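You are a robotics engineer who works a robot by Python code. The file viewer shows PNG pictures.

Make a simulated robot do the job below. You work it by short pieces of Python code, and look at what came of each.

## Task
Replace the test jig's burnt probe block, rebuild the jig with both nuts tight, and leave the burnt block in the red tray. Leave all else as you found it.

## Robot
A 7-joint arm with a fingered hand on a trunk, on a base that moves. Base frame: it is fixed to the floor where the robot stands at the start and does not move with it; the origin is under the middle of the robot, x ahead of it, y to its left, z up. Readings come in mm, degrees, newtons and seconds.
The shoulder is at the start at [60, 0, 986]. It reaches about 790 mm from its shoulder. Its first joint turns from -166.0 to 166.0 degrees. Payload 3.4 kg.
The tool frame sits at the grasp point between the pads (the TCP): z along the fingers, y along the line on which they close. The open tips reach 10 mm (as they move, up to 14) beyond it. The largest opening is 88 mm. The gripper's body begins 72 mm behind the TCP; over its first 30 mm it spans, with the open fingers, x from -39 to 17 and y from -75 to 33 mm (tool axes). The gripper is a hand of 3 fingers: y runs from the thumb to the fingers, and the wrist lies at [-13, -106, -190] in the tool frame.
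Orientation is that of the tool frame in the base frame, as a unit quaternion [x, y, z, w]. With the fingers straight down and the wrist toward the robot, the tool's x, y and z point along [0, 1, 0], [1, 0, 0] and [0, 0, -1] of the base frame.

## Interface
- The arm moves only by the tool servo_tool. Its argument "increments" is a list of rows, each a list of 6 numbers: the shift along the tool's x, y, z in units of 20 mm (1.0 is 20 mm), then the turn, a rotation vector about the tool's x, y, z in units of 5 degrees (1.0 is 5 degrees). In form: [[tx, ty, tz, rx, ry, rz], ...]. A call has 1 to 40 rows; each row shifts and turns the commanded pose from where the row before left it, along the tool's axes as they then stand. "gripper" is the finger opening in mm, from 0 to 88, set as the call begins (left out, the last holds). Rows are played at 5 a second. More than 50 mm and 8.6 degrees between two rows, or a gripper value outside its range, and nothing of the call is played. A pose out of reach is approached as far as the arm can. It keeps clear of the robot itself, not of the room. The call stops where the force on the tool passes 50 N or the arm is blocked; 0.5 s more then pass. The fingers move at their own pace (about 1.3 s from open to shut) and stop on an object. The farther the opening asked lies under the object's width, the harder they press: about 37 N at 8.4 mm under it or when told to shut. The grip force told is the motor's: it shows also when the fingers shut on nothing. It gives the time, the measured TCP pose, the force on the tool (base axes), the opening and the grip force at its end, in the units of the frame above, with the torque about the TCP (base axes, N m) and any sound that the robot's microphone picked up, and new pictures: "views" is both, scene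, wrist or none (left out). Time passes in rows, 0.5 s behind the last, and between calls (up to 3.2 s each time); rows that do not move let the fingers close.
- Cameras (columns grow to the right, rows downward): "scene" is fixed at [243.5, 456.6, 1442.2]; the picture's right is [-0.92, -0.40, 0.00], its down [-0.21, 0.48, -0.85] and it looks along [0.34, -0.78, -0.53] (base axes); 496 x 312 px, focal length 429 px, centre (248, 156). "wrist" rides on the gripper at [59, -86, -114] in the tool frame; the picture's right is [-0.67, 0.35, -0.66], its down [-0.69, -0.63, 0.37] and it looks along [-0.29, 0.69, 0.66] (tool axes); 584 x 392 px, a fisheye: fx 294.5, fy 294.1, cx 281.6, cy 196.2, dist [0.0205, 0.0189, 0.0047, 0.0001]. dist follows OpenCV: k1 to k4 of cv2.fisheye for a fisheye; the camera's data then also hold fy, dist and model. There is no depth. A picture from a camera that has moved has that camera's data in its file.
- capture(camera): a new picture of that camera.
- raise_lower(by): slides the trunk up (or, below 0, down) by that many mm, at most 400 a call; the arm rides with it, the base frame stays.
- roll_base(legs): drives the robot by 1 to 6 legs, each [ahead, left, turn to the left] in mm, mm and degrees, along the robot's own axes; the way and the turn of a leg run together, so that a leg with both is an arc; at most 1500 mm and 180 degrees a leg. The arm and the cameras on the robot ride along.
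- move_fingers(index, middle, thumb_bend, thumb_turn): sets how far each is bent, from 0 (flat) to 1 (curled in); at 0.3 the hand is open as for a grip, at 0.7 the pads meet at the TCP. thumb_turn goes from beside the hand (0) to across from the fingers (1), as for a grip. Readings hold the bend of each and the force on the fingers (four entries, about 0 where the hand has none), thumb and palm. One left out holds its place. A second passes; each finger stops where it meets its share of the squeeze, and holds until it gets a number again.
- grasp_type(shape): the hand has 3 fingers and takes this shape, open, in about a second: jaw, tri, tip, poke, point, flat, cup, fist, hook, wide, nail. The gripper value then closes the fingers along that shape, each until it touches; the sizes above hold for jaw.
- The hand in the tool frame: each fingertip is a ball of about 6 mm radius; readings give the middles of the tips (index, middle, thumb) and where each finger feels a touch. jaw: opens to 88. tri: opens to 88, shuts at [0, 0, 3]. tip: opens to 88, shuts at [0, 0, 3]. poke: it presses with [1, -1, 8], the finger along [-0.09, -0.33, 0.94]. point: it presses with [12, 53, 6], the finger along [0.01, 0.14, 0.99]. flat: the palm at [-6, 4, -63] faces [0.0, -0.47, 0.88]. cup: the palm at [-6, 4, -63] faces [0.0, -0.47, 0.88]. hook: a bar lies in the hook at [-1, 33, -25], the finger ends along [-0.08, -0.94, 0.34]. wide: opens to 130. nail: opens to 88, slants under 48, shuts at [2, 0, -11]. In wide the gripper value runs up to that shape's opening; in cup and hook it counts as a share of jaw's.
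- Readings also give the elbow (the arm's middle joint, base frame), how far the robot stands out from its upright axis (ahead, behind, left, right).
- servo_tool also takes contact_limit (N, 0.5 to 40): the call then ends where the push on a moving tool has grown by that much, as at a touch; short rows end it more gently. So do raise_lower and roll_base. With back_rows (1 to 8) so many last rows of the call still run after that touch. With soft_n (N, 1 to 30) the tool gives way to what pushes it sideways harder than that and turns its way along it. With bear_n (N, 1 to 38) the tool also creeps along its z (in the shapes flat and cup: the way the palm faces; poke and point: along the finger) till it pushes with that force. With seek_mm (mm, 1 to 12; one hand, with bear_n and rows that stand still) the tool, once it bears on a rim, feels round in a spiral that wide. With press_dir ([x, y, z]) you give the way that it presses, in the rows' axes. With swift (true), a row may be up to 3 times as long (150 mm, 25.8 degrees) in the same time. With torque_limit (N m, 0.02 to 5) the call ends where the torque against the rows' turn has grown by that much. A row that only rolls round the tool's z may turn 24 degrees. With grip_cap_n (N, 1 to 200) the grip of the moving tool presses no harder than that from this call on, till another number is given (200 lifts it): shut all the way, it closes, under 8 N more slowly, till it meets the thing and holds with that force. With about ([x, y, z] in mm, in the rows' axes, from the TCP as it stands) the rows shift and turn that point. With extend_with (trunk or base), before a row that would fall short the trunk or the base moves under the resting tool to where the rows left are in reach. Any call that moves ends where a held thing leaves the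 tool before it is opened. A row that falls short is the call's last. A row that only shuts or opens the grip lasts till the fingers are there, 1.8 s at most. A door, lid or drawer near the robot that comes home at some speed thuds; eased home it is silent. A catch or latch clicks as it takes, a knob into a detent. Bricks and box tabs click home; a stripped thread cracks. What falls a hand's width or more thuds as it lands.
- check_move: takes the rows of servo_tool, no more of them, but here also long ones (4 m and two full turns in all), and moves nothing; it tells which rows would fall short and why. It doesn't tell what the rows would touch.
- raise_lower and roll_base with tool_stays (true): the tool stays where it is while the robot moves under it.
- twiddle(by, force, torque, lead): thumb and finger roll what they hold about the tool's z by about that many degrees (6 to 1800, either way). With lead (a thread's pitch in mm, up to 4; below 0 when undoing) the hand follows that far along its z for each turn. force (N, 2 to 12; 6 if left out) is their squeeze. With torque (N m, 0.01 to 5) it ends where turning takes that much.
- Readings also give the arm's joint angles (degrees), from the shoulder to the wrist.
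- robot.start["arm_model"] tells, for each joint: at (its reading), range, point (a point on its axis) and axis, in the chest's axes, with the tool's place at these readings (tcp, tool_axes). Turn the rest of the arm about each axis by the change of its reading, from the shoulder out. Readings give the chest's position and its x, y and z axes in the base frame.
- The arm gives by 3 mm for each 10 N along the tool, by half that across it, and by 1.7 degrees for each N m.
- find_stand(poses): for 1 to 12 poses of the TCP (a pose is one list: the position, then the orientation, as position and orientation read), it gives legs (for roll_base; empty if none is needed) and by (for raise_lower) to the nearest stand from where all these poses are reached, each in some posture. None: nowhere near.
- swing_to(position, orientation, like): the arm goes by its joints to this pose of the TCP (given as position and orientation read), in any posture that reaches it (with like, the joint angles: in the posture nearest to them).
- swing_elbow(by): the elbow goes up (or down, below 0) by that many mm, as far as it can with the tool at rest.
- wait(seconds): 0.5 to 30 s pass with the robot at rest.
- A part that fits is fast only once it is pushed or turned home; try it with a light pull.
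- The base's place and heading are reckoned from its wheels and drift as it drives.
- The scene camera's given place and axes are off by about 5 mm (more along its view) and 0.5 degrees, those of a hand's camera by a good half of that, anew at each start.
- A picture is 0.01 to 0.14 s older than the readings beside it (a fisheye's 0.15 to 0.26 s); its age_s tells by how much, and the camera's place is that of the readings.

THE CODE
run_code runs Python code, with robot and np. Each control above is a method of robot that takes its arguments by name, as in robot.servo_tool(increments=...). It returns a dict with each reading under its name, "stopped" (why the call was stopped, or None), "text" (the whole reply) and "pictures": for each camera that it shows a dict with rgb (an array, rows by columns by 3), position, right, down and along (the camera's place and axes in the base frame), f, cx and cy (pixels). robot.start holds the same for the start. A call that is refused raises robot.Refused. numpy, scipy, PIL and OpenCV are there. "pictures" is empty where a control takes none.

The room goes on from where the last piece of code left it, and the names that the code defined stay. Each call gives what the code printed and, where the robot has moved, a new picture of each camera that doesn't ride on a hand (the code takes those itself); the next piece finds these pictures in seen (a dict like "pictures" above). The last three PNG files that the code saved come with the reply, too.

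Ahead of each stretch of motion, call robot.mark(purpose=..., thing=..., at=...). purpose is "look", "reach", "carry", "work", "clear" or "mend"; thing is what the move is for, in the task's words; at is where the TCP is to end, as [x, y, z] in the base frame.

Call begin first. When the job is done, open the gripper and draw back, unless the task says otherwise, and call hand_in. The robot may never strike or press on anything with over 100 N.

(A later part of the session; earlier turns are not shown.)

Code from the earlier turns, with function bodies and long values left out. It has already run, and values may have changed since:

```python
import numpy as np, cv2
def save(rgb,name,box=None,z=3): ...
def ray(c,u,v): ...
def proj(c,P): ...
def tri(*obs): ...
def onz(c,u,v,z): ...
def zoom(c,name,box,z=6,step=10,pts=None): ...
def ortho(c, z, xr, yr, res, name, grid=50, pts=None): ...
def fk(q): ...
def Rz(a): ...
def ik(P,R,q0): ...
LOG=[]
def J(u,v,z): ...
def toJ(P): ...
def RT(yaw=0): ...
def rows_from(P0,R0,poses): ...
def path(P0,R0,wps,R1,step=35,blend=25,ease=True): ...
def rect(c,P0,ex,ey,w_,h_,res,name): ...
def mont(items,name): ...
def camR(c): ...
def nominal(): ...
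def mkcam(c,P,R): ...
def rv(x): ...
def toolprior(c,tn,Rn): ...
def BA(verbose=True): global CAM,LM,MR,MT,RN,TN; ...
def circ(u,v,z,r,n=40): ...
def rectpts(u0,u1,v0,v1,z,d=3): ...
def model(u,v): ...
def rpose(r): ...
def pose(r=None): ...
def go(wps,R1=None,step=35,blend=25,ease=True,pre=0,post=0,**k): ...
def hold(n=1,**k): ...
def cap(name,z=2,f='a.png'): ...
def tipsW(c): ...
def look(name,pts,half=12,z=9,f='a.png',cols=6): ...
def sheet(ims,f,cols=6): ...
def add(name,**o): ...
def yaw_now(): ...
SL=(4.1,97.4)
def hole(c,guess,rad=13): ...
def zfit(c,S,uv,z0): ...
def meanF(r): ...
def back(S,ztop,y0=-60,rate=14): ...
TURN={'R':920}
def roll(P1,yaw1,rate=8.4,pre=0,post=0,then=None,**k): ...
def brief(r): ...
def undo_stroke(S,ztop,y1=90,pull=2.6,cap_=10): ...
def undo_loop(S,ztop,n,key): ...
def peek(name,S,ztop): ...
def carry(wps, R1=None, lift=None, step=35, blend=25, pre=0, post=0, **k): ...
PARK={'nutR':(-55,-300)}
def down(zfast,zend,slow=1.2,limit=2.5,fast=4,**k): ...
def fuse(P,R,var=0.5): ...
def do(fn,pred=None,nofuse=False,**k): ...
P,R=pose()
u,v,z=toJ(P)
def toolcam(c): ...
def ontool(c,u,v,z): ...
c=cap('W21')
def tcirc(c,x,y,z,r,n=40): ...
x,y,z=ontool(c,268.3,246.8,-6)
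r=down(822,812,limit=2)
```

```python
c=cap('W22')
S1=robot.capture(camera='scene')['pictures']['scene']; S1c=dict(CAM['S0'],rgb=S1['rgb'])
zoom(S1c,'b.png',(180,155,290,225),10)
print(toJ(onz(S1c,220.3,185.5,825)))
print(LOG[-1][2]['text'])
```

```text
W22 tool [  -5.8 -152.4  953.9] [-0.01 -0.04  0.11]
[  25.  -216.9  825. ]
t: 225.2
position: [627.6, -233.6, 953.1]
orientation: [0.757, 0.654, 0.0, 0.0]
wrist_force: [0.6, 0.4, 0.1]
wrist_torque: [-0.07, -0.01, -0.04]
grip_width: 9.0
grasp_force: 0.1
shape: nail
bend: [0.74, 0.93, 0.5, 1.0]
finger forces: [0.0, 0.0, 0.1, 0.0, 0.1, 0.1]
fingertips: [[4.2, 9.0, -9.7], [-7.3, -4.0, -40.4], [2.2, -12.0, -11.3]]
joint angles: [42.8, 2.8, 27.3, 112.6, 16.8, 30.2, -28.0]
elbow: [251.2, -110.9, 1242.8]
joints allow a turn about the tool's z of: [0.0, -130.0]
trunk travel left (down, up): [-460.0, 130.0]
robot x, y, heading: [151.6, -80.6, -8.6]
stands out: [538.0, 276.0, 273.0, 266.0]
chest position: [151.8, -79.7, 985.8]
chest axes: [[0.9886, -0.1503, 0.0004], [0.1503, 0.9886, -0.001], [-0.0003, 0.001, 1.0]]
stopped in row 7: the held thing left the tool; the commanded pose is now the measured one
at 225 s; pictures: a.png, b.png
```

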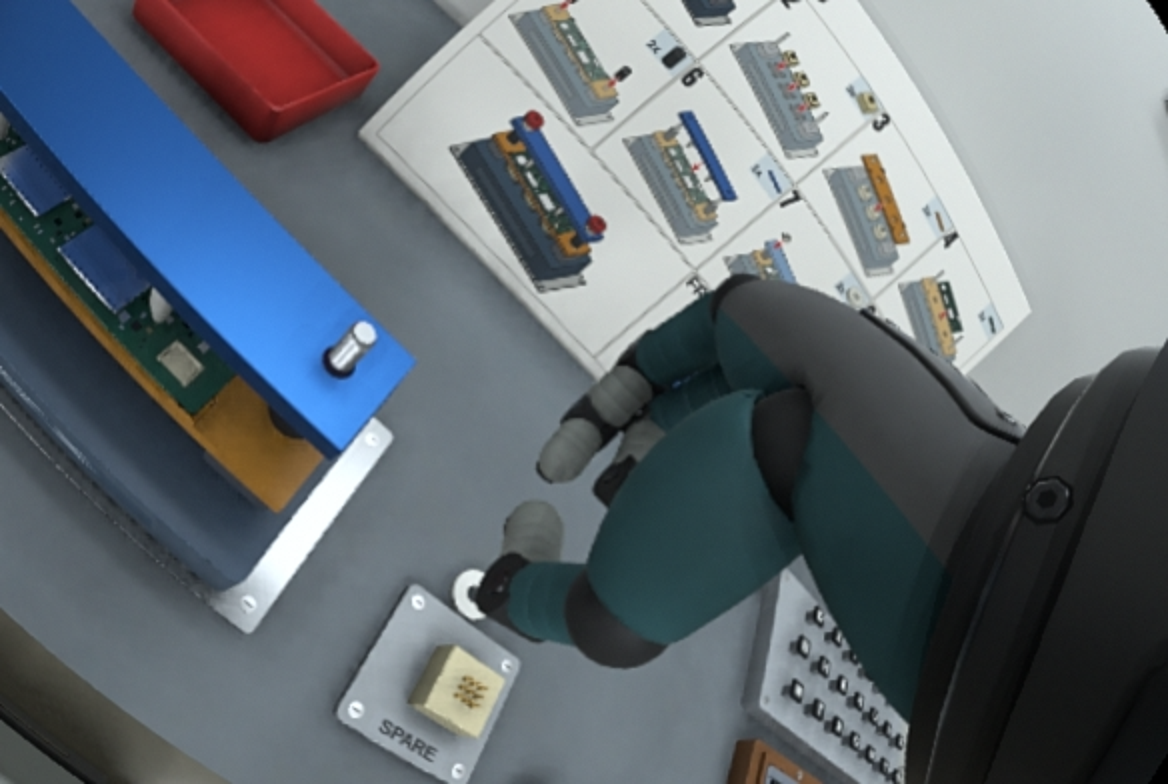

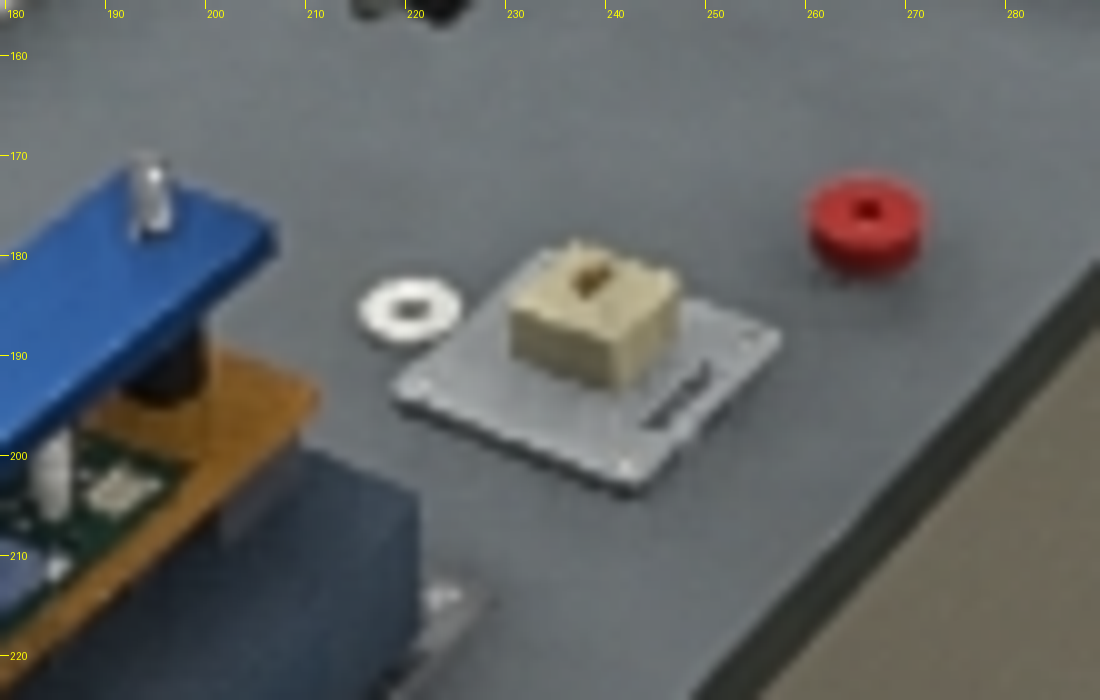

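```python
PARK['washerR']=np.array([25,-217,825.])
_do=do
class Stop(Exception): pass
def do(fn,pred=None,nofuse=False,**k):
    r=_do(fn,pred=pred,nofuse=nofuse,**k)
    if r['stopped'] and not any(x in k for x in('contact_limit','torque_limit','seek_mm')) or (r['stopped'] and 'left the tool' in r['stopped']): raise Stop(r['stopped'])
    return r
q=np.array([45,4,39,114,3,26,-8.])
for yaw in (0,-30,-60,-75,0,30,60,90,120,135):
    q,e=ik(Rz(8.6)@(J(*SL,946)-np.array([152,-81,987])),Rz(8.6)@RT(yaw),q); print(yaw,q.round(0),round(e,1))
robot.mark(purpose='reach',thing="test jig's left nut",at=J(*SL,943).round(1).tolist())
do('grasp_type',shape='tip')
r=go([J(0,-110,985),J(*SL,985),J(*SL,965)],R1=RT(-60),gripper=44,grip_cap_n=200,step=30)
print(r['joint angles'])
c=cap('W23'); zoom(c,'b.png',(195,205,295,310),9,pts=np.vstack([circ(*SL,944.5,4.2,16),circ(*SL,944.5,15),tipsW(c)]))
uv,a=hole(c,proj(c,J(*SL,944.5))[0]); print(uv,a,toJ(onz(c,*uv,944.5)))
```

```text
0 [  9.  11.  38. 106. -39.  36.  52.] 0.0
-30 [ -5.  18.  32.  97. -51.  60.  88.] 0.0
-60 [-15.  30.  27.  81. -50.  83. 110.] 0.0
-75 [-18.  36.  24.  71. -47.  94. 120.] 0.0
0 [  4.  11.  32. 106. -37.  36.  51.] 0.0
30 [ 41.  20.  66. 106. -22.  30.   4.] 0.0
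60 [ 46.  41.  78.  97. -23.  44. -31.] 0.0
90 [ 38.  56.  80.  80. -24.  66. -59.] 0.0
120 [ 23.  65.  79.  57. -26.  92. -84.] 0.0
135 [ 13.  68.  78.  43. -29. 106. -97.] 0.0
t 226.2 stop None | J [-5.7, -151.8, 954.4] rot [0.0, 0.0, 0.1] F [0.3, 0.5, -0.5] T [0.03, 0.0, -0.01] w 77.4 gf 0.1 ff [0.1, 0.0] 0.0
t 229.4 stop None | J [4.9, 97.4, 965.0] rot [-0.1, 0.3, -59.9] F [0.0, -0.2, 0.4] T [0.01, 0.0, 0.03] w 44.1 gf 0.0 ff [0.0, 0.1] 0.0
[-5.2, 32.4, 41.5, 78.2, -56.4, 89.6, 110.8]
W23 tool [  5.2  97.9 965. ] [ -0.03   0.05 -60.  ]
[243.07884003 262.04780143] 157.0625 [  3.5  97.  944.5]
at 229 s; pictures: scene, a.png, b.png
```

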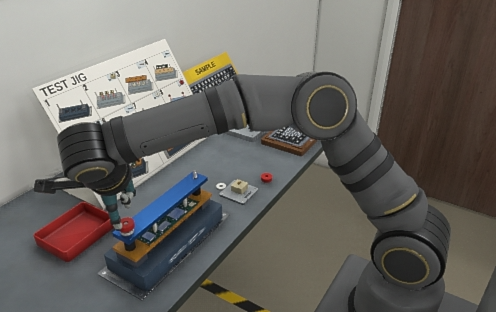

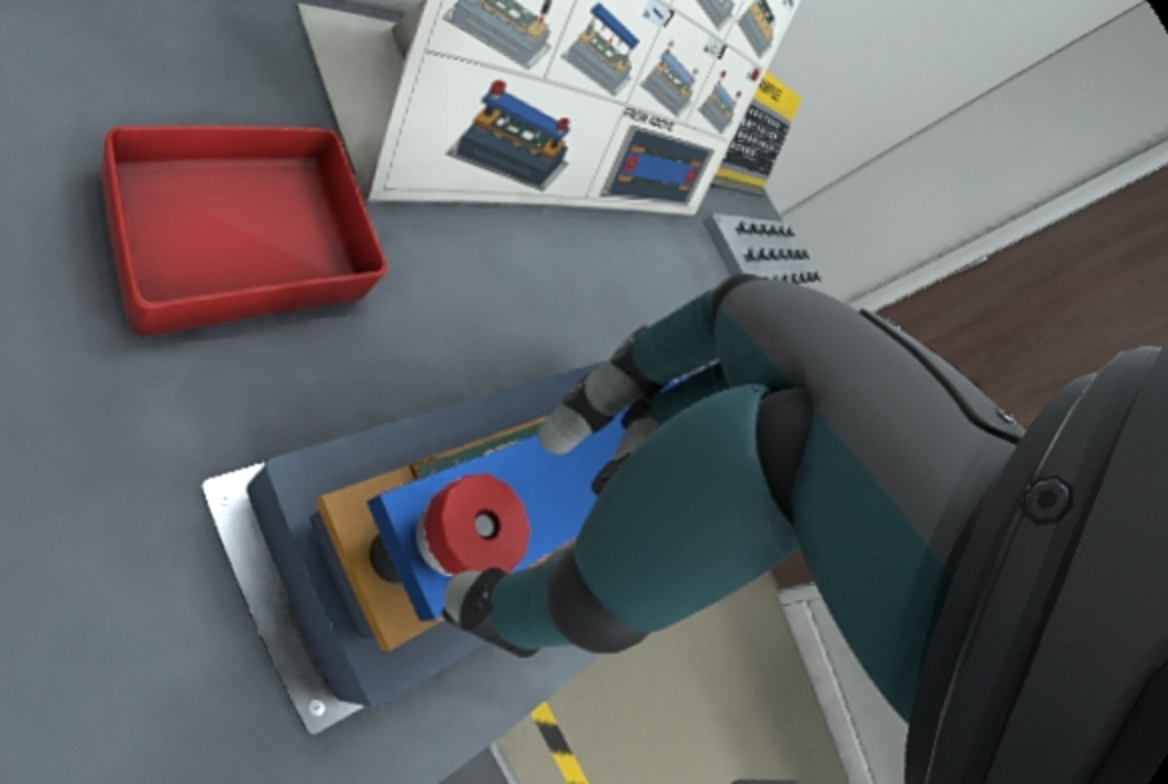

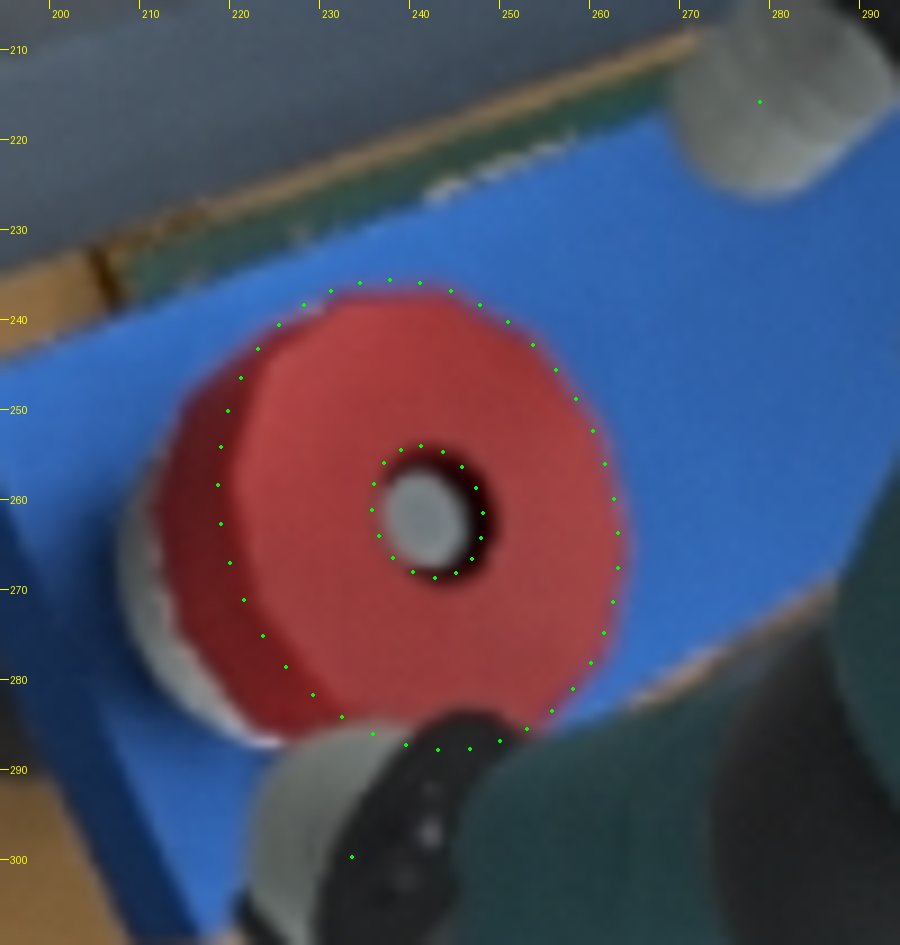

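```python
SL=(3.8,97.2)
r=go([J(*SL,958),J(*SL,943)],R1=RT(-60),step=9)
robot.mark(purpose='work',thing="test jig's left nut",at=J(*SL,949).round(1).tolist())
P=pose()[0]
r=roll(P,-57,rate=1.5,pre=3,post=2,gripper=12,grip_cap_n=16,nofuse=True)
c=peek('W24',SL,944.5)
print(r['text'])
```

```text
t 230.7 stop None | J [3.3, 97.1, 942.5] rot [-0.1, 0.3, -59.9] F [-0.3, -0.5, 0.3] T [-0.03, -0.03, 0.02] w 44.1 gf 0.0 ff [0.0, 0.0] 0.0
t 233.9 stop None | J [3.3, 96.9, 942.2] rot [-0.0, -0.2, -57.0] F [0.6, -0.6, -2.1] T [0.03, -0.04, -0.08] w 22.4 gf 16.1 ff [14.6, 0.0] 14.7
    ['mean force: [-0.81, -0.56, -0.07]', 'touch: [[0.4, 14.3, 3.3], -, [0.4, -13.6, 2.7]]']
W24 tool [  4.2  97.2 943.1] [  0.    -0.06 -57.  ]
t: 233.9
position: [673.6, 11.8, 942.2]
orientation: [0.977, 0.212, 0.001, 0.001]
wrist_force: [0.6, -0.6, -2.1]
mean force: [-0.81, -0.56, -0.07]
wrist_torque: [0.03, -0.04, -0.08]
grip_width: 22.4
grasp_force: 16.1
shape: tip
bend: [0.6, 1.0, 0.59, 1.0]
finger forces: [14.6, 0.0, 0.0, 0.0, 14.7, 0.0]
fingertips: [[0.3, 17.0, 2.8], [-6.7, -1.3, -48.7], [1.6, -17.9, 2.0]]
touch: [[0.4, 14.3, 3.3], -, [0.4, -13.6, 2.7]]
joint angles: [-4.1, 31.6, 41.1, 83.6, -57.1, 84.4, 111.6]
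elbow: [372.2, -77.8, 1194.6]
joints allow a turn about the tool's z of: [50.0, -200.0]
trunk travel left (down, up): [-460.0, 130.0]
robot x, y, heading: [151.5, -80.7, -8.6]
stands out: [535.0, 276.0, 311.0, 266.0]
chest position: [153.4, -78.7, 986.8]
chest axes: [[0.9886, -0.1503, 0.0], [0.1503, 0.9886, -0.001], [0.0002, 0.0009, 1.0]]
at 234 s; pictures: scene, a.png, b.png
```

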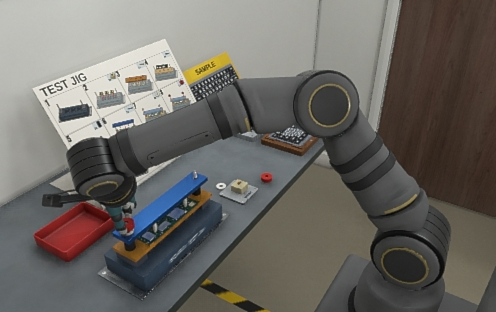

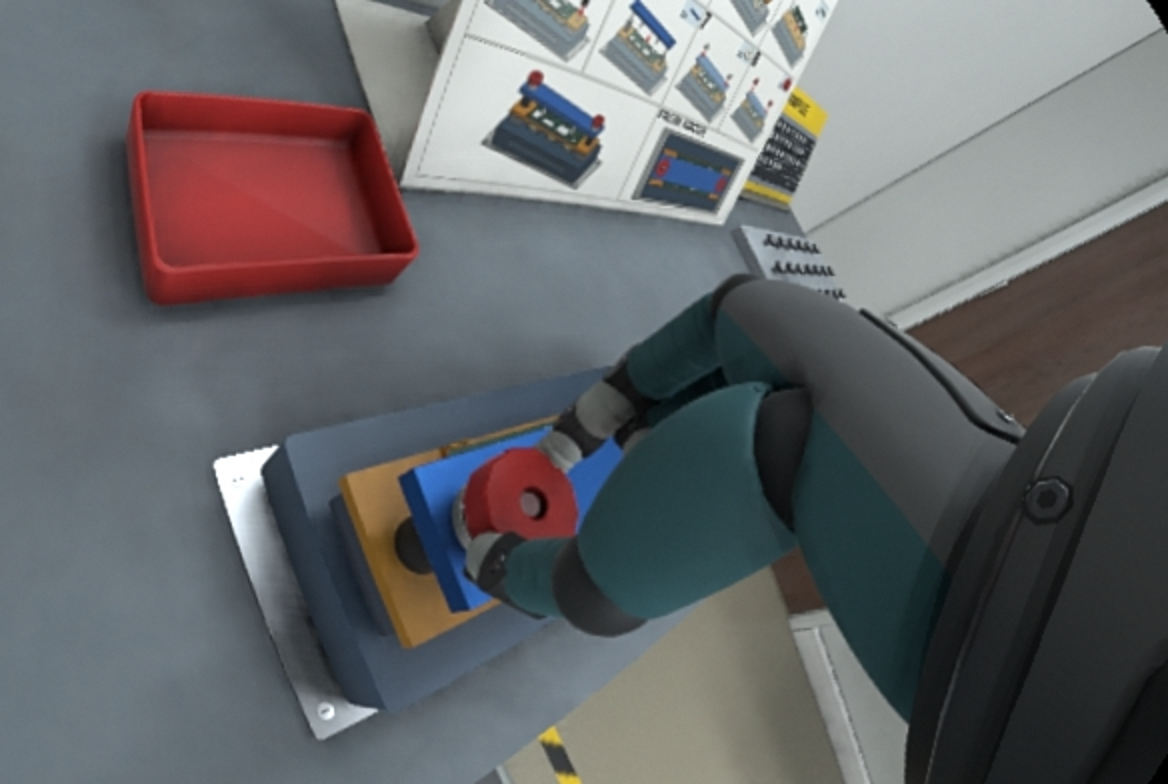

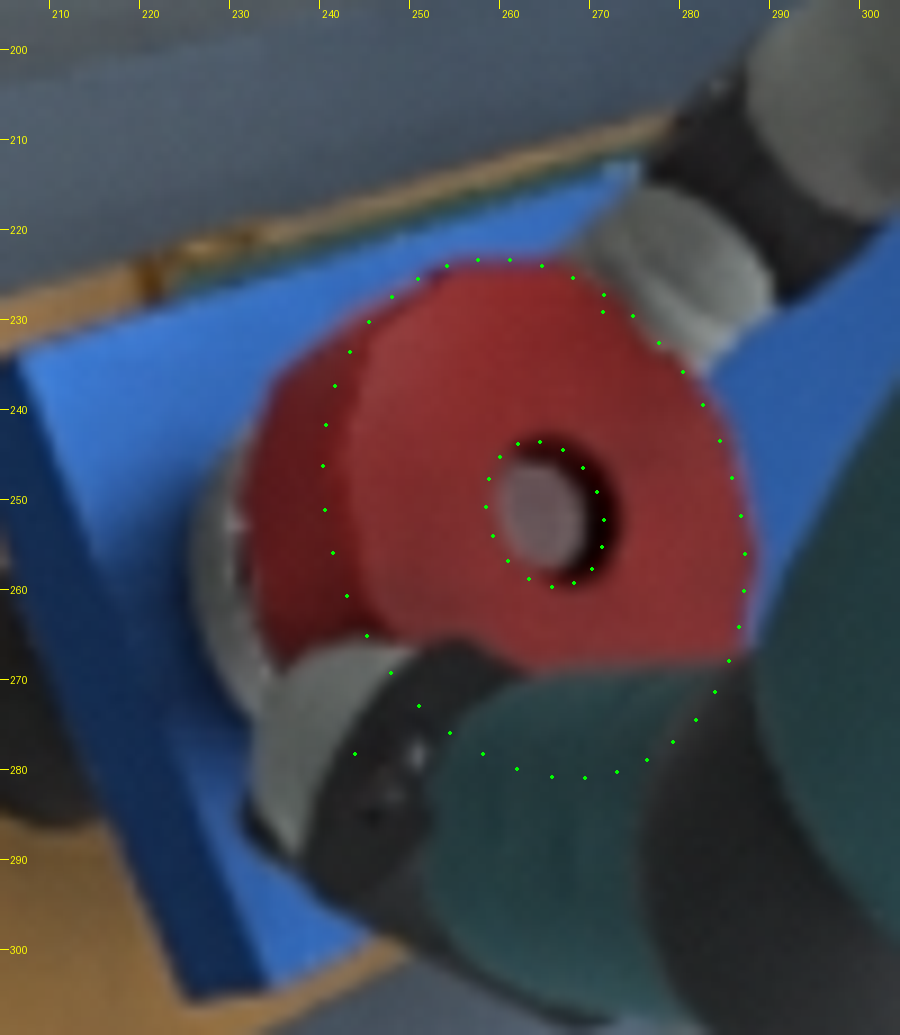

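```python
PITCH=1.25
P=pose()[0]
r=roll(P,-50,rate=3.5,nofuse=True)
r=roll(P+[0,0,.1],-30,rate=7,nofuse=True)
r=roll(P+[0,0,0.9],120,nofuse=True); print(r['joint angles'])
TURN['L']=180
c=peek('W25',SL,945.1)
```

```text
t 235.1 stop None | J [3.8, 96.9, 942.4] rot [-0.3, -0.1, -50.3] F [0.1, 0.6, -1.6] T [0.0, 0.0, -0.04] w 22.1 gf 15.6 ff [14.0, 0.0] 14.7
    ['touch: [[-0.1, 13.4, 3.0], -, [-0.2, -14.7, 1.6]]']
t 236.6 stop None | J [3.6, 97.2, 942.5] rot [-0.0, -0.2, -30.3] F [2.6, 0.2, -2.7] T [-0.02, -0.02, -0.03] w 22.1 gf 16.3 ff [15.7, 0.0] 13.9
    ['touch: [[0.3, 14.1, 2.3], -, [-1.4, -14.1, 2.3]]']
t 241.1 stop None | J [3.8, 97.9, 944.5] rot [0.1, -0.3, 120.1] F [-0.2, 0.5, -0.5] T [0.0, -0.01, -0.01] w 21.7 gf 15.5 ff [14.9, 0.1] 14.1
    ['touch: [[1.1, 13.9, 3.7], -, [-1.2, -14.1, 2.2]]']
[23.5, 69.2, 87.0, 57.8, -33.5, 93.6, -81.0]
W25 tool [  3.7  96.7 943.6] [  0.06  -0.14 120.02]
at 241 s; pictures: scene, a.png, b.png
```

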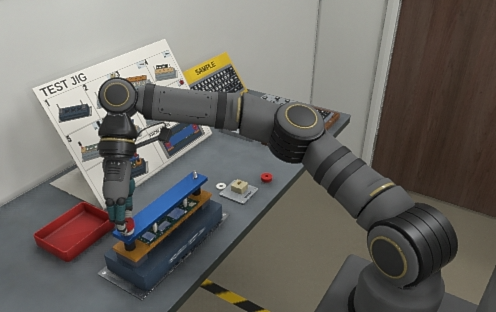

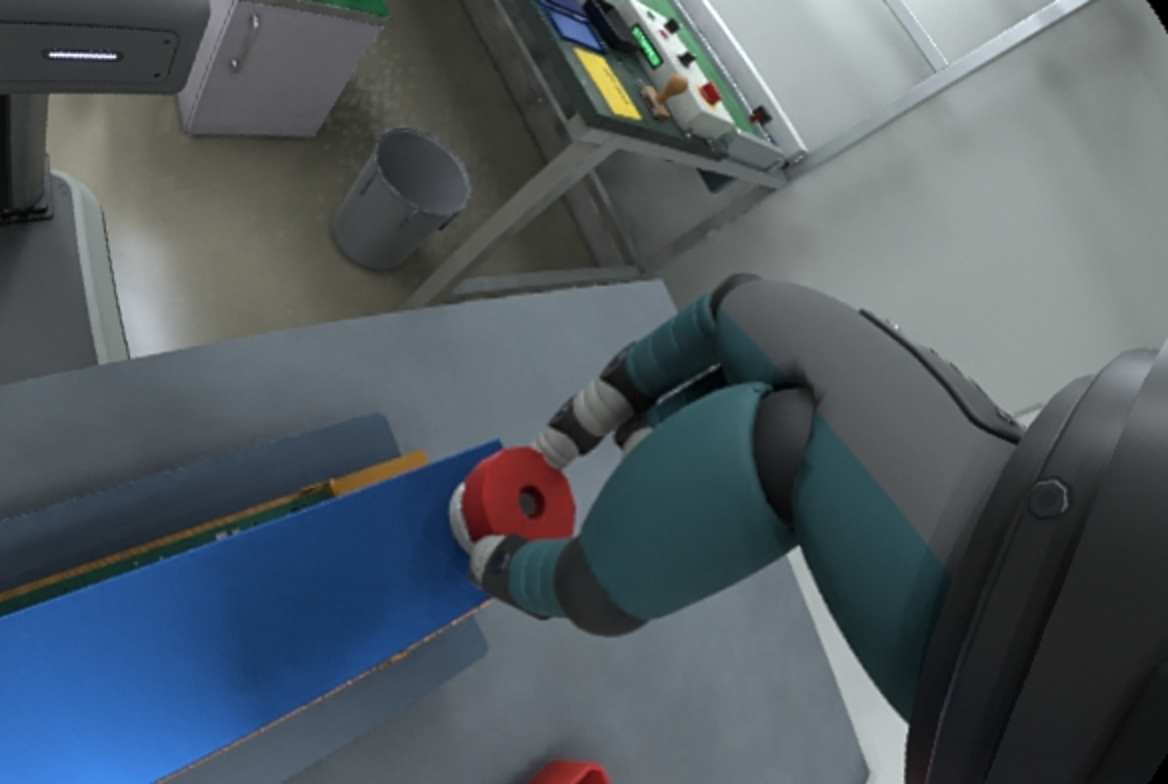

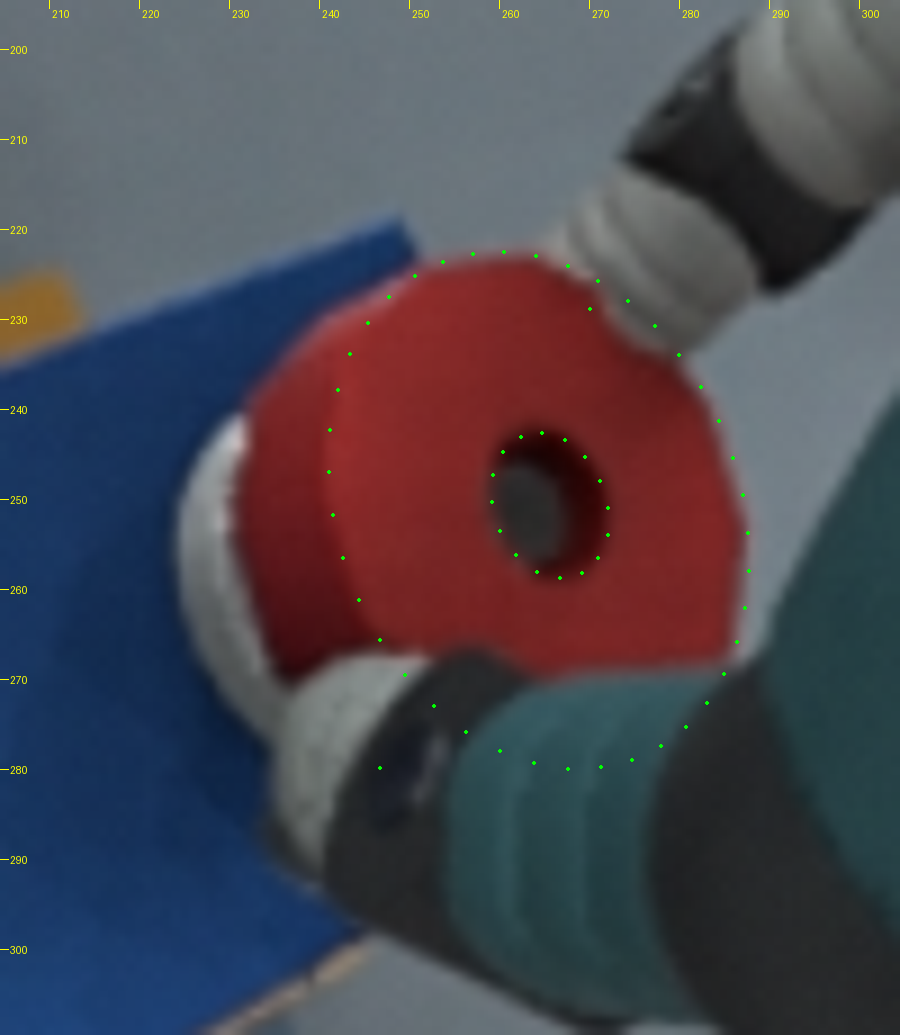

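```python
def undo_loop2(S,ztop,n,key,y0=-60,y1=120,check_from=1400):
    for i in range(n):
        back(S,ztop,y0,rate=15); c=cap('Wn',f=None); uv,a=hole(c,proj(c,J(*S,ztop))[0]); z,e=zfit(c,S,uv,ztop); print('   turned',TURN[key],'ztop seen',round(z,2),'err',round(e,2),'pred',round(ztop,2))
        if e>2.5 or abs(z-ztop)>2: print('odd'); return ztop,None
        ztop=0.7*ztop+0.3*z; d=(y1-y0)/360*PITCH; TURN[key]+=y1-y0; chk=TURN[key]>=check_from
        r=roll(J(*S,pose()[0][2]+d+0.3),y1,pre=2,post=3 if chk else 0,then=[0,0,2.8] if chk else None,gripper=15,grip_cap_n=10,nofuse=True); ztop+=d
        if chk and meanF(r)[2]>-1.5: return ztop,True
    return ztop,False
ztop,free=undo_loop2(SL,945.1,8,'L'); print(ztop,free,TURN)
c=peek('W26',SL,ztop)
```

```text
t 245.8 stop None | J [3.5, 97.8, 944.6] rot [0.1, -0.1, -60.0] F [0.5, -0.6, -1.1] T [0.01, 0.01, 0.01] w 43.6 gf 0.1 ff [0.0, 0.0] 0.1
Wn tool [  3.8  97.4 944. ] [ -0.01  -0.07 -60.02]
   turned 180 ztop seen 946.0 err 0.56 pred 945.1
t 252.3 stop None | J [3.5, 97.9, 944.6] rot [-0.3, -0.3, 120.3] F [-1.4, 0.5, 1.1] T [-0.02, 0.0, -0.04] w 23.8 gf 9.9 ff [9.6, 0.0] 8.1
    ['touch: [[0.0, 14.0, 2.7], -, [-1.0, -13.6, 1.5]]']
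t 256.9 stop None | J [3.0, 99.1, 944.6] rot [-0.1, 0.1, -59.8] F [0.4, 0.0, -0.9] T [0.02, -0.01, 0.01] w 43.8 gf 0.0 ff [0.1, 0.0] 0.0
Wn tool [  3.6  97.8 944.8] [ -0.02   0.   -59.92]
   turned 360 ztop seen 945.14 err 0.09 pred 945.99
t 263.4 stop None | J [3.0, 98.2, 944.0] rot [0.1, -0.3, 119.7] F [0.2, -0.4, 1.6] T [0.01, 0.01, 0.01] w 22.8 gf 10.3 ff [9.5, 0.0] 10.3
    ['touch: [[-0.2, 14.2, 3.0], -, [-1.7, -13.8, 1.8]]']
t 268.0 stop None | J [2.7, 97.2, 943.9] rot [0.2, -0.2, -59.9] F [0.0, -0.6, 0.5] T [0.0, 0.0, 0.0] w 44.2 gf 0.1 ff [0.0, 0.1] 0.0
Wn tool [  3.5  97.3 944.5] [  0.03  -0.05 -59.98]
   turned 540 ztop seen 947.81 err 0.55 pred 946.36
t 274.3 stop None | J [3.0, 97.3, 944.0] rot [-0.2, -0.2, 119.6] F [1.8, 0.7, 2.5] T [0.06, 0.0, -0.01] w 23.6 gf 10.0 ff [8.8, 0.0] 8.3
    ['touch: [[1.2, 13.2, 2.5], -, [0.5, -13.9, 2.0]]']
t 278.9 stop None | J [2.9, 97.1, 944.4] rot [-0.1, 0.1, -60.3] F [0.0, 0.3, -0.5] T [0.0, -0.05, 0.0] w 44.0 gf 0.0 ff [0.0, 0.0] 0.1
Wn tool [  3.9  97.2 945.1] [ -0.02   0.03 -60.09]
   turned 720 ztop seen 948.57 err 0.55 pred 947.42
t 285.9 stop None | J [3.6, 97.4, 944.6] rot [-0.0, -0.2, 119.8] F [-1.0, -0.6, 2.6] T [0.03, 0.0, -0.02] w 21.3 gf 9.6 ff [9.7, 0.0] 10.1
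    ['touch: [[0.3, 12.9, 4.5], -, [-1.6, -13.8, 2.2]]']
t 290.5 stop None | J [3.2, 97.0, 945.0] rot [0.0, 0.0, -60.1] F [0.3, -0.8, -0.2] T [0.01, -0.01, 0.0] w 43.6 gf 0.0 ff [0.0, 0.0] 0.0
Wn tool [  3.5  97.2 945.7] [  0.    -0.   -60.02]
   turned 900 ztop seen 949.49 err 0.12 pred 948.39
t 296.8 stop None | J [3.5, 98.1, 944.7] rot [0.1, -0.3, 119.8] F [0.4, 1.7, 1.6] T [0.03, 0.02, -0.07] w 19.9 gf 10.0 ff [10.6, 0.0] 8.9
    ['touch: [[-0.2, 14.9, 4.1], -, [-2.1, -14.8, 1.5]]']
t 301.4 stop None | J [2.7, 97.8, 945.2] rot [0.2, -0.1, -59.8] F [0.2, -1.1, 0.1] T [0.0, -0.02, 0.01] w 43.5 gf 0.0 ff [0.1, 0.0] 0.0
Wn tool [  3.6  97.2 946.5] [  0.07  -0.08 -59.95]
   turned 1080 ztop seen 950.8 err 0.95 pred 949.35
t 307.7 stop None | J [4.3, 96.7, 946.4] rot [0.2, -0.0, 119.6] F [1.9, 0.2, 1.3] T [-0.01, -0.04, -0.04] w 23.0 gf 10.1 ff [9.4, 0.0] 9.2
    ['touch: [[1.0, 13.9, 3.5], -, [-1.6, -13.8, 2.2]]']
t 312.3 stop None | J [3.0, 97.6, 946.6] rot [0.2, -0.2, -60.1] F [0.0, -0.1, 0.0] T [0.03, 0.0, -0.02] w 44.2 gf 0.0 ff [0.0, 0.0] 0.0
Wn tool [  3.6  97.3 948. ] [  0.06  -0.08 -60.01]
   turned 1260 ztop seen 951.11 err 0.06 pred 950.41
t 319.2 stop None | J [3.8, 97.6, 947.4] rot [0.1, -0.5, 119.8] F [-1.5, -0.5, -4.1] T [0.0, 0.02, 0.01] w 24.2 gf 10.1 ff [8.6, 0.0] 8.9
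    ['mean force: [-0.81, -0.99, -3.55]', 'touch: [[0.1, 14.4, 2.8], -, [0.7, -14.5, 1.6]]']
t 324.7 stop None | J [2.7, 96.9, 945.5] rot [0.0, 0.0, -60.3] F [0.7, 0.3, -0.2] T [0.01, -0.03, -0.03] w 43.9 gf 0.1 ff [0.0, 0.0] 0.0
Wn tool [  4.   97.4 945.8] [ -0.01   0.01 -60.09]
   turned 1440 ztop seen 949.24 err 0.33 pred 951.24
odd
951.2449999999883 None {'R': 1520, 'L': 1440}
W26 tool [  4.   97.4 945.8] [ -0.01   0.02 -60.14]
at 325 s; pictures: scene, a.png, b.png
```

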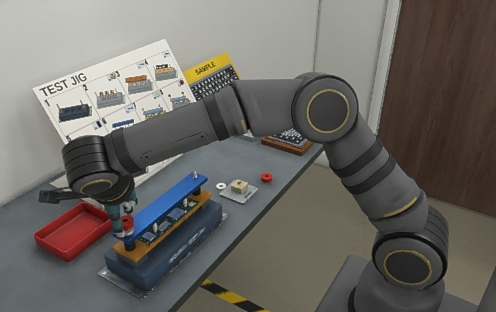

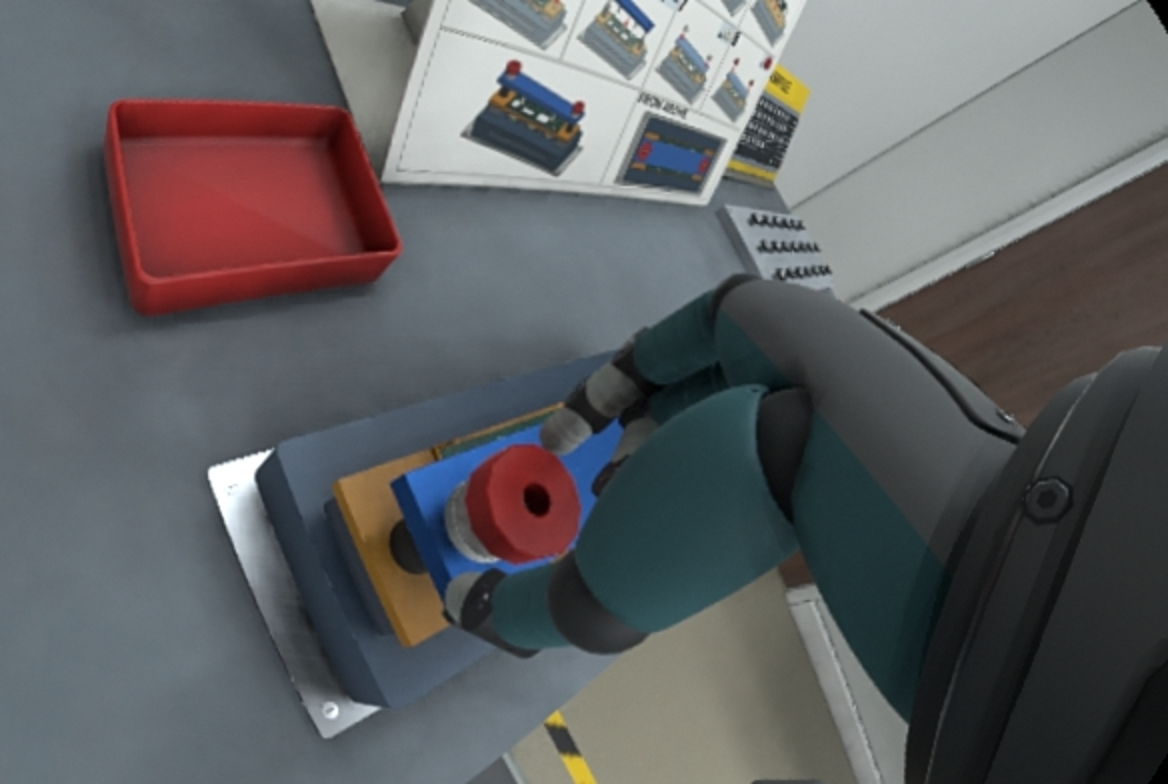

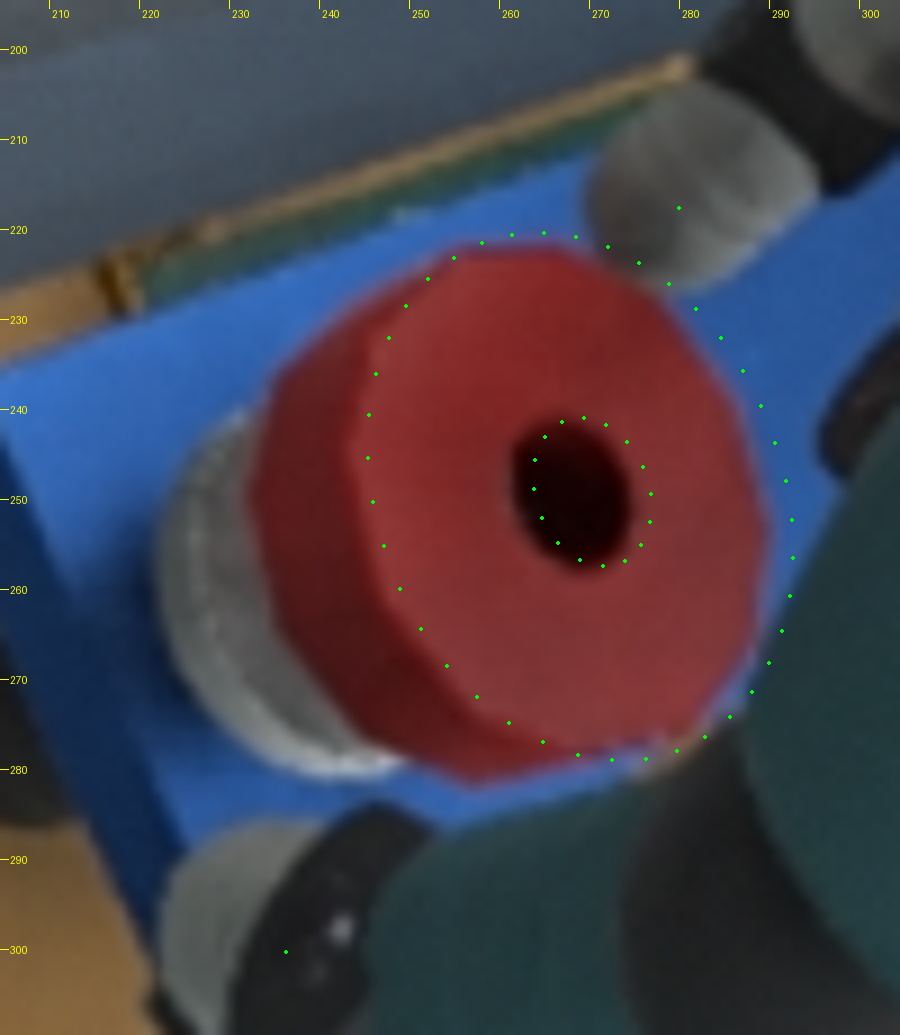

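```python
P0,R0=pose()
ps=[(P0+[0,0,1.5],R0),(P0+[0,0,1.5],R0),(P0+[0,0,1.5],R0)]
w_=np.array([.35,.7]+[1]*10+[.7,.35]); fr=np.cumsum(w_)/w_.sum()
ps+=[(J(*SL,P0[2]+1.5+0.6*f),RT(-60+90*f)) for f in fr]; ps+=[(ps[-1][0]+[0,0,3],ps[-1][1])]*4
r=do('servo_tool',pred=ps[-1],increments=rows_from(P0,R0,ps),gripper=15,grip_cap_n=10); TURN['L']+=90
c=cap('W27'); zoom(c,'b.png',(205,195,305,310),9,pts=tipsW(c))
```

```text
t 329.0 stop None | J [3.0, 97.2, 950.2] rot [-0.0, -0.3, 29.7] F [2.3, 0.3, -1.9] T [0.05, -0.01, -0.02] w 19.7 gf 9.8 ff [11.6, 0.0] 9.2
    ['mean force: [2.03, 1.25, -0.89]', 'touch: [[-0.1, 14.9, 4.0], -, [0.3, -13.8, 2.9]]']
W27 tool [  3.   97.3 950.5] [-0.   -0.09 29.94]
at 329 s; pictures: scene, a.png, b.png
```

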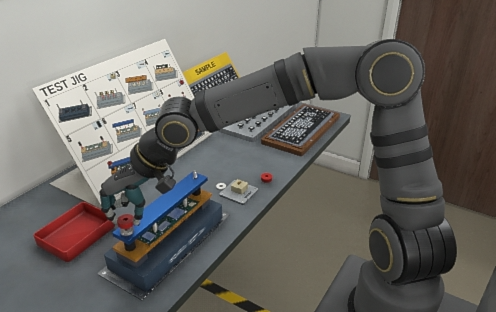

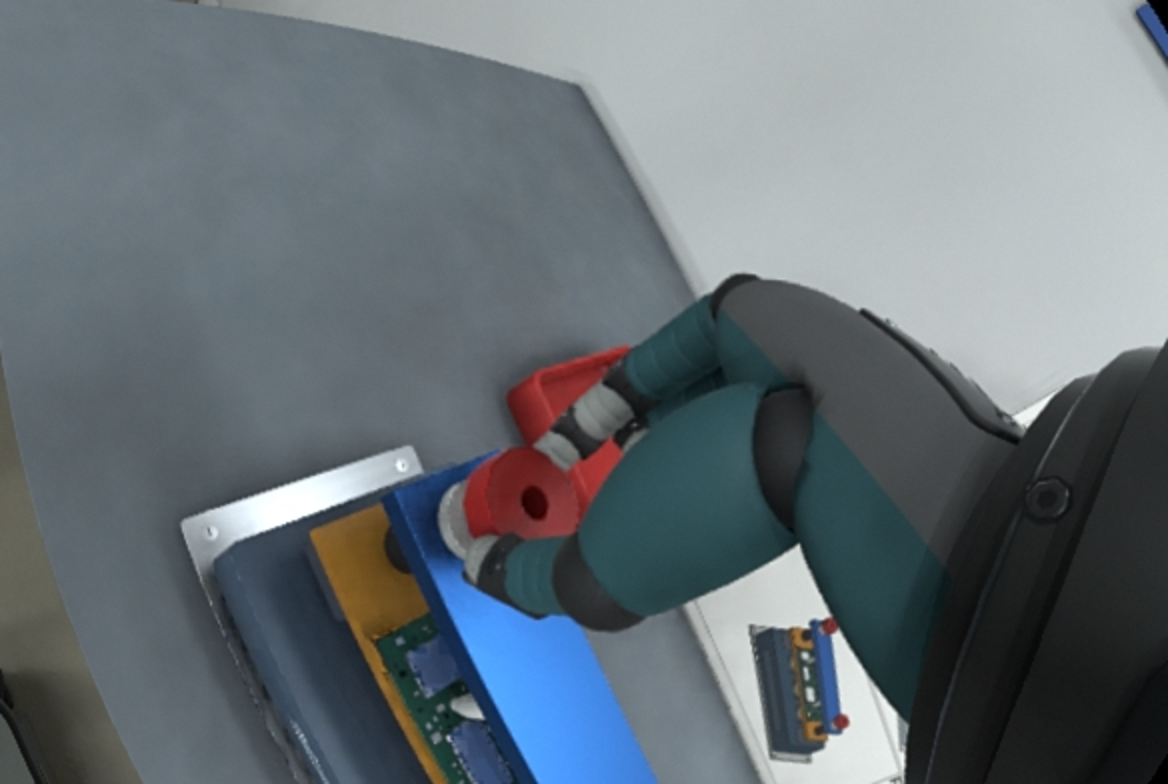

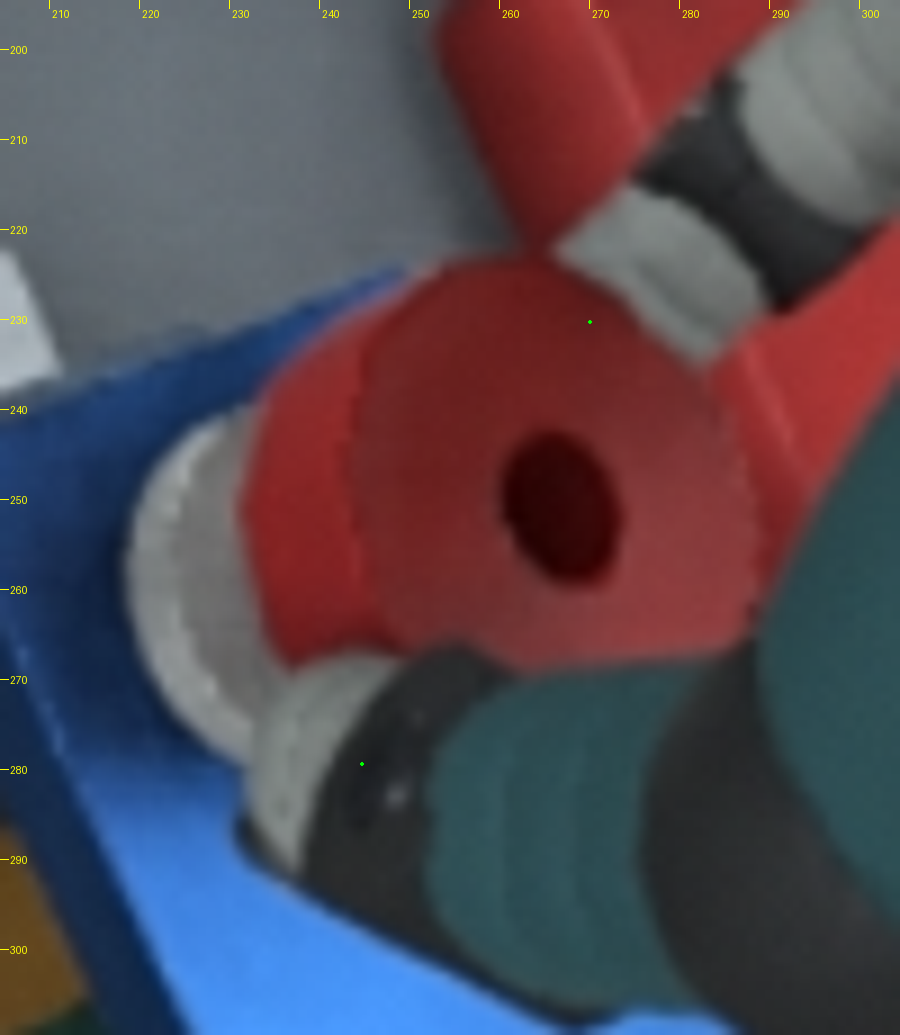

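```python
robot.mark(purpose='carry',thing="test jig's left nut",at=J(-50,190,833).round(1).tolist())
P,R=pose()
r=go([P+[0.6,0.3,2],P+[0.6,0.3,14]],R1=R,step=4,blend=1,contact_limit=5)
if not r['stopped']:
    r=go([J(0,115,975),J(-50,190,915),J(-50,190,842)],step=28)
    r=down(837,826)
    PARK['nutL']=toJ(pose()[0]); print(PARK)
c=cap('W28'); zoom(c,'b.png',(205,195,305,310),9,pts=tipsW(c))
```

```text
t 330.7 stop None | J [3.5, 96.8, 965.0] rot [0.1, -0.3, 29.7] F [-0.4, -0.3, -0.7] T [-0.02, -0.02, 0.01] w 20.3 gf 10.3 ff [10.1, 0.1] 10.0
    ['touch: [[-0.2, 13.1, 3.5], -, [-1.1, -15.0, 3.4]]']
t 333.0 stop None | J [-50.4, 190.4, 842.2] rot [-0.3, 0.0, 0.1] F [0.4, -0.3, -0.5] T [0.0, -0.02, 0.0] w 20.3 gf 10.0 ff [10.1, 0.0] 10.0
    ['touch: [[0.1, 13.0, 2.7], -, [-0.9, -15.4, 2.7]]']
t 335.4 stop stopped in row 10: the force on the tool changed by as much as was asked; the commanded pose now lies on the row's line, as far along as the tool got | J [-49.5, 190.0, 832.4] rot [-0.3, 0.0, 0.1] F [0.4, -0.3, -0.6] T [-0.01, -0.03, -0.03] w 20.0 gf 9.4 ff [10.2, 0.0] 10.1
    ['touch: [[-0.1, 13.1, 4.3], -, [-0.5, -14.2, 2.8]]', "stopped in row 10: the force on the tool changed by as much as was asked; the commanded pose now lies on the row's line, as far along as the tool got"]
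{'nutR': array([ -56.1, -299.4,  834.2]), 'washerR': array([  25., -217.,  825.]), 'nutL': array([-49.9, 190.1, 832.4])}
W28 tool [-50.2 190.  832.4] [-0.1  -0.02  0.07]
at 335 s; pictures: scene, a.png, b.png
```

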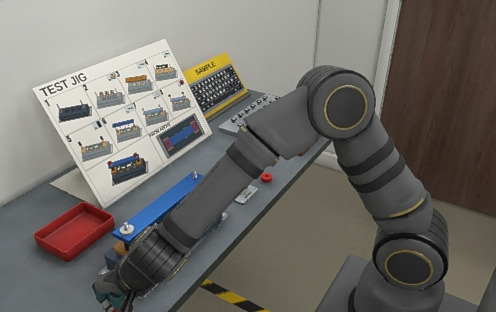

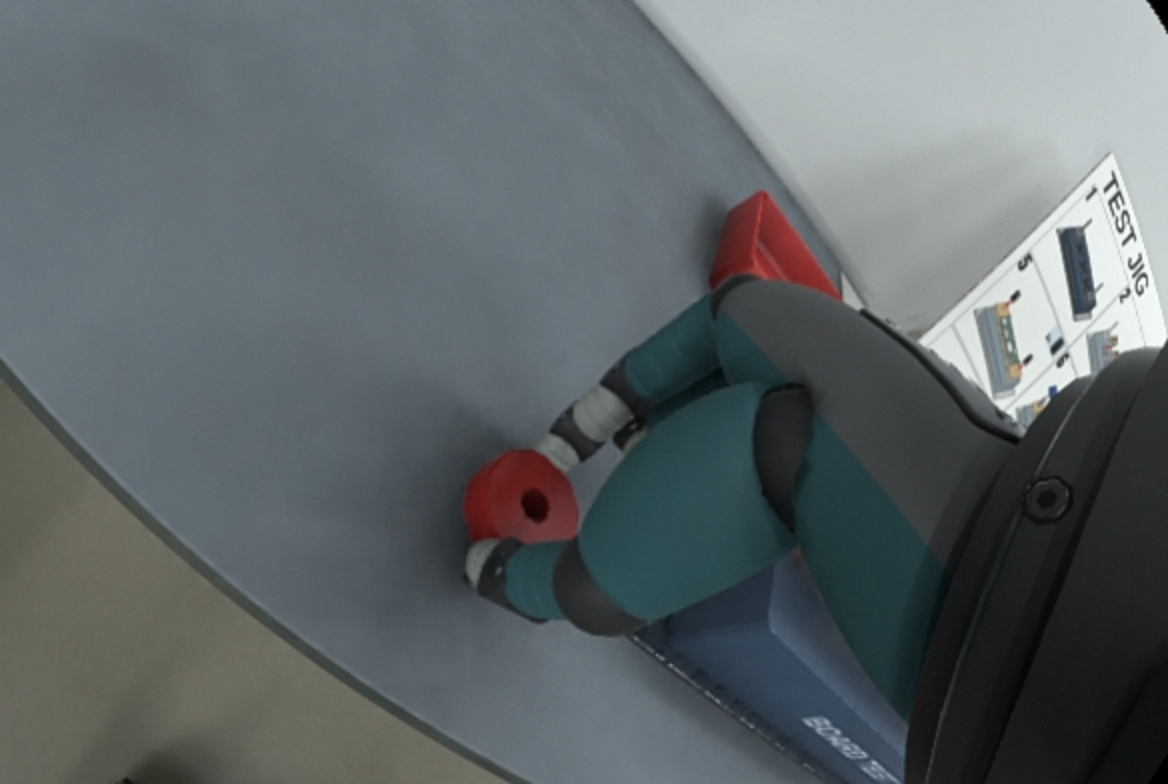

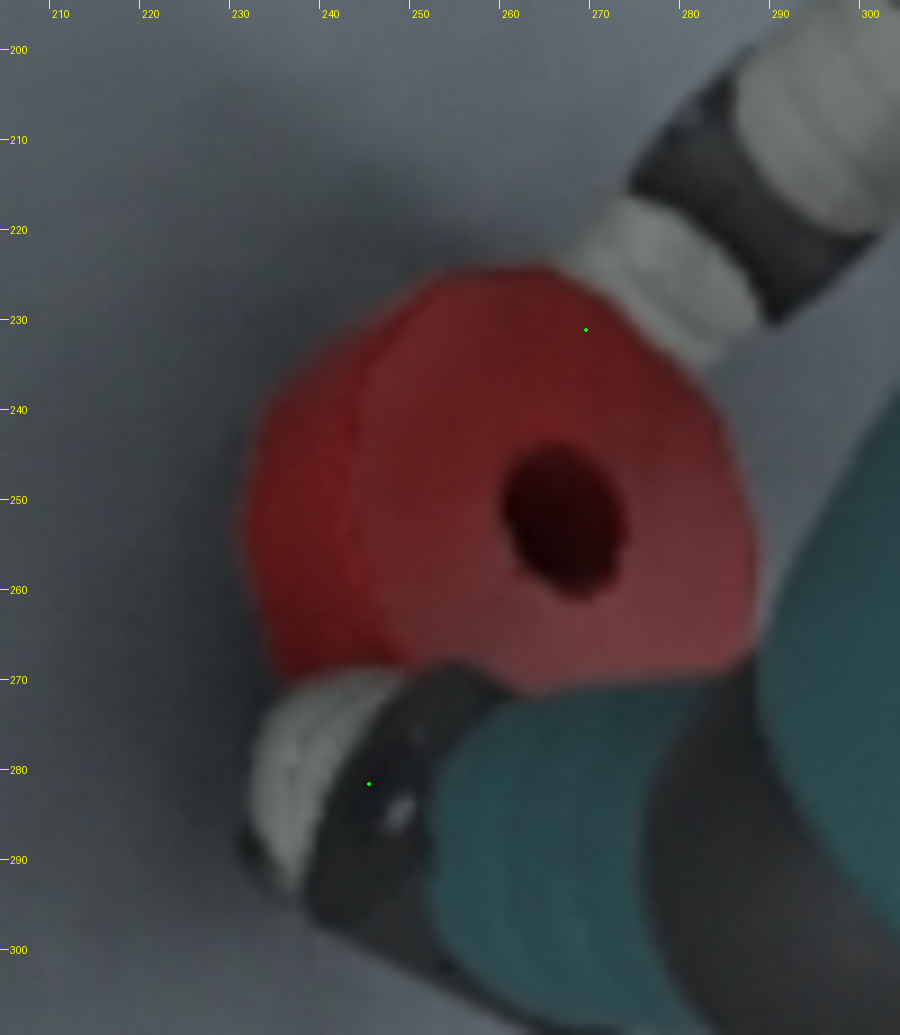

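```python
robot.mark(purpose='reach',thing="test jig's left washer",at=J(*SL,932).round(1).tolist())
r=carry([J(-48,185,920),J(0,118,975),J(*SL,968),J(*SL,950)],lift=12,pre=2,gripper=40,step=32)
c=cap('W29'); zoom(c,'b.png',(205,195,305,310),9,pts=np.vstack([circ(*SL,924,12),circ(*SL,929,12),circ(*SL,943,3,12),tipsW(c)]))
```

```text
t 339.8 stop None | J [4.0, 96.6, 950.4] rot [0.2, 0.1, 0.1] F [-0.3, 0.3, -0.9] T [0.01, 0.02, 0.0] w 40.8 gf 0.0 ff [0.0, 0.0] 0.1
W29 tool [  4.1  97.2 950.8] [0.05 0.02 0.04]
at 340 s; pictures: scene, a.png, b.png
```

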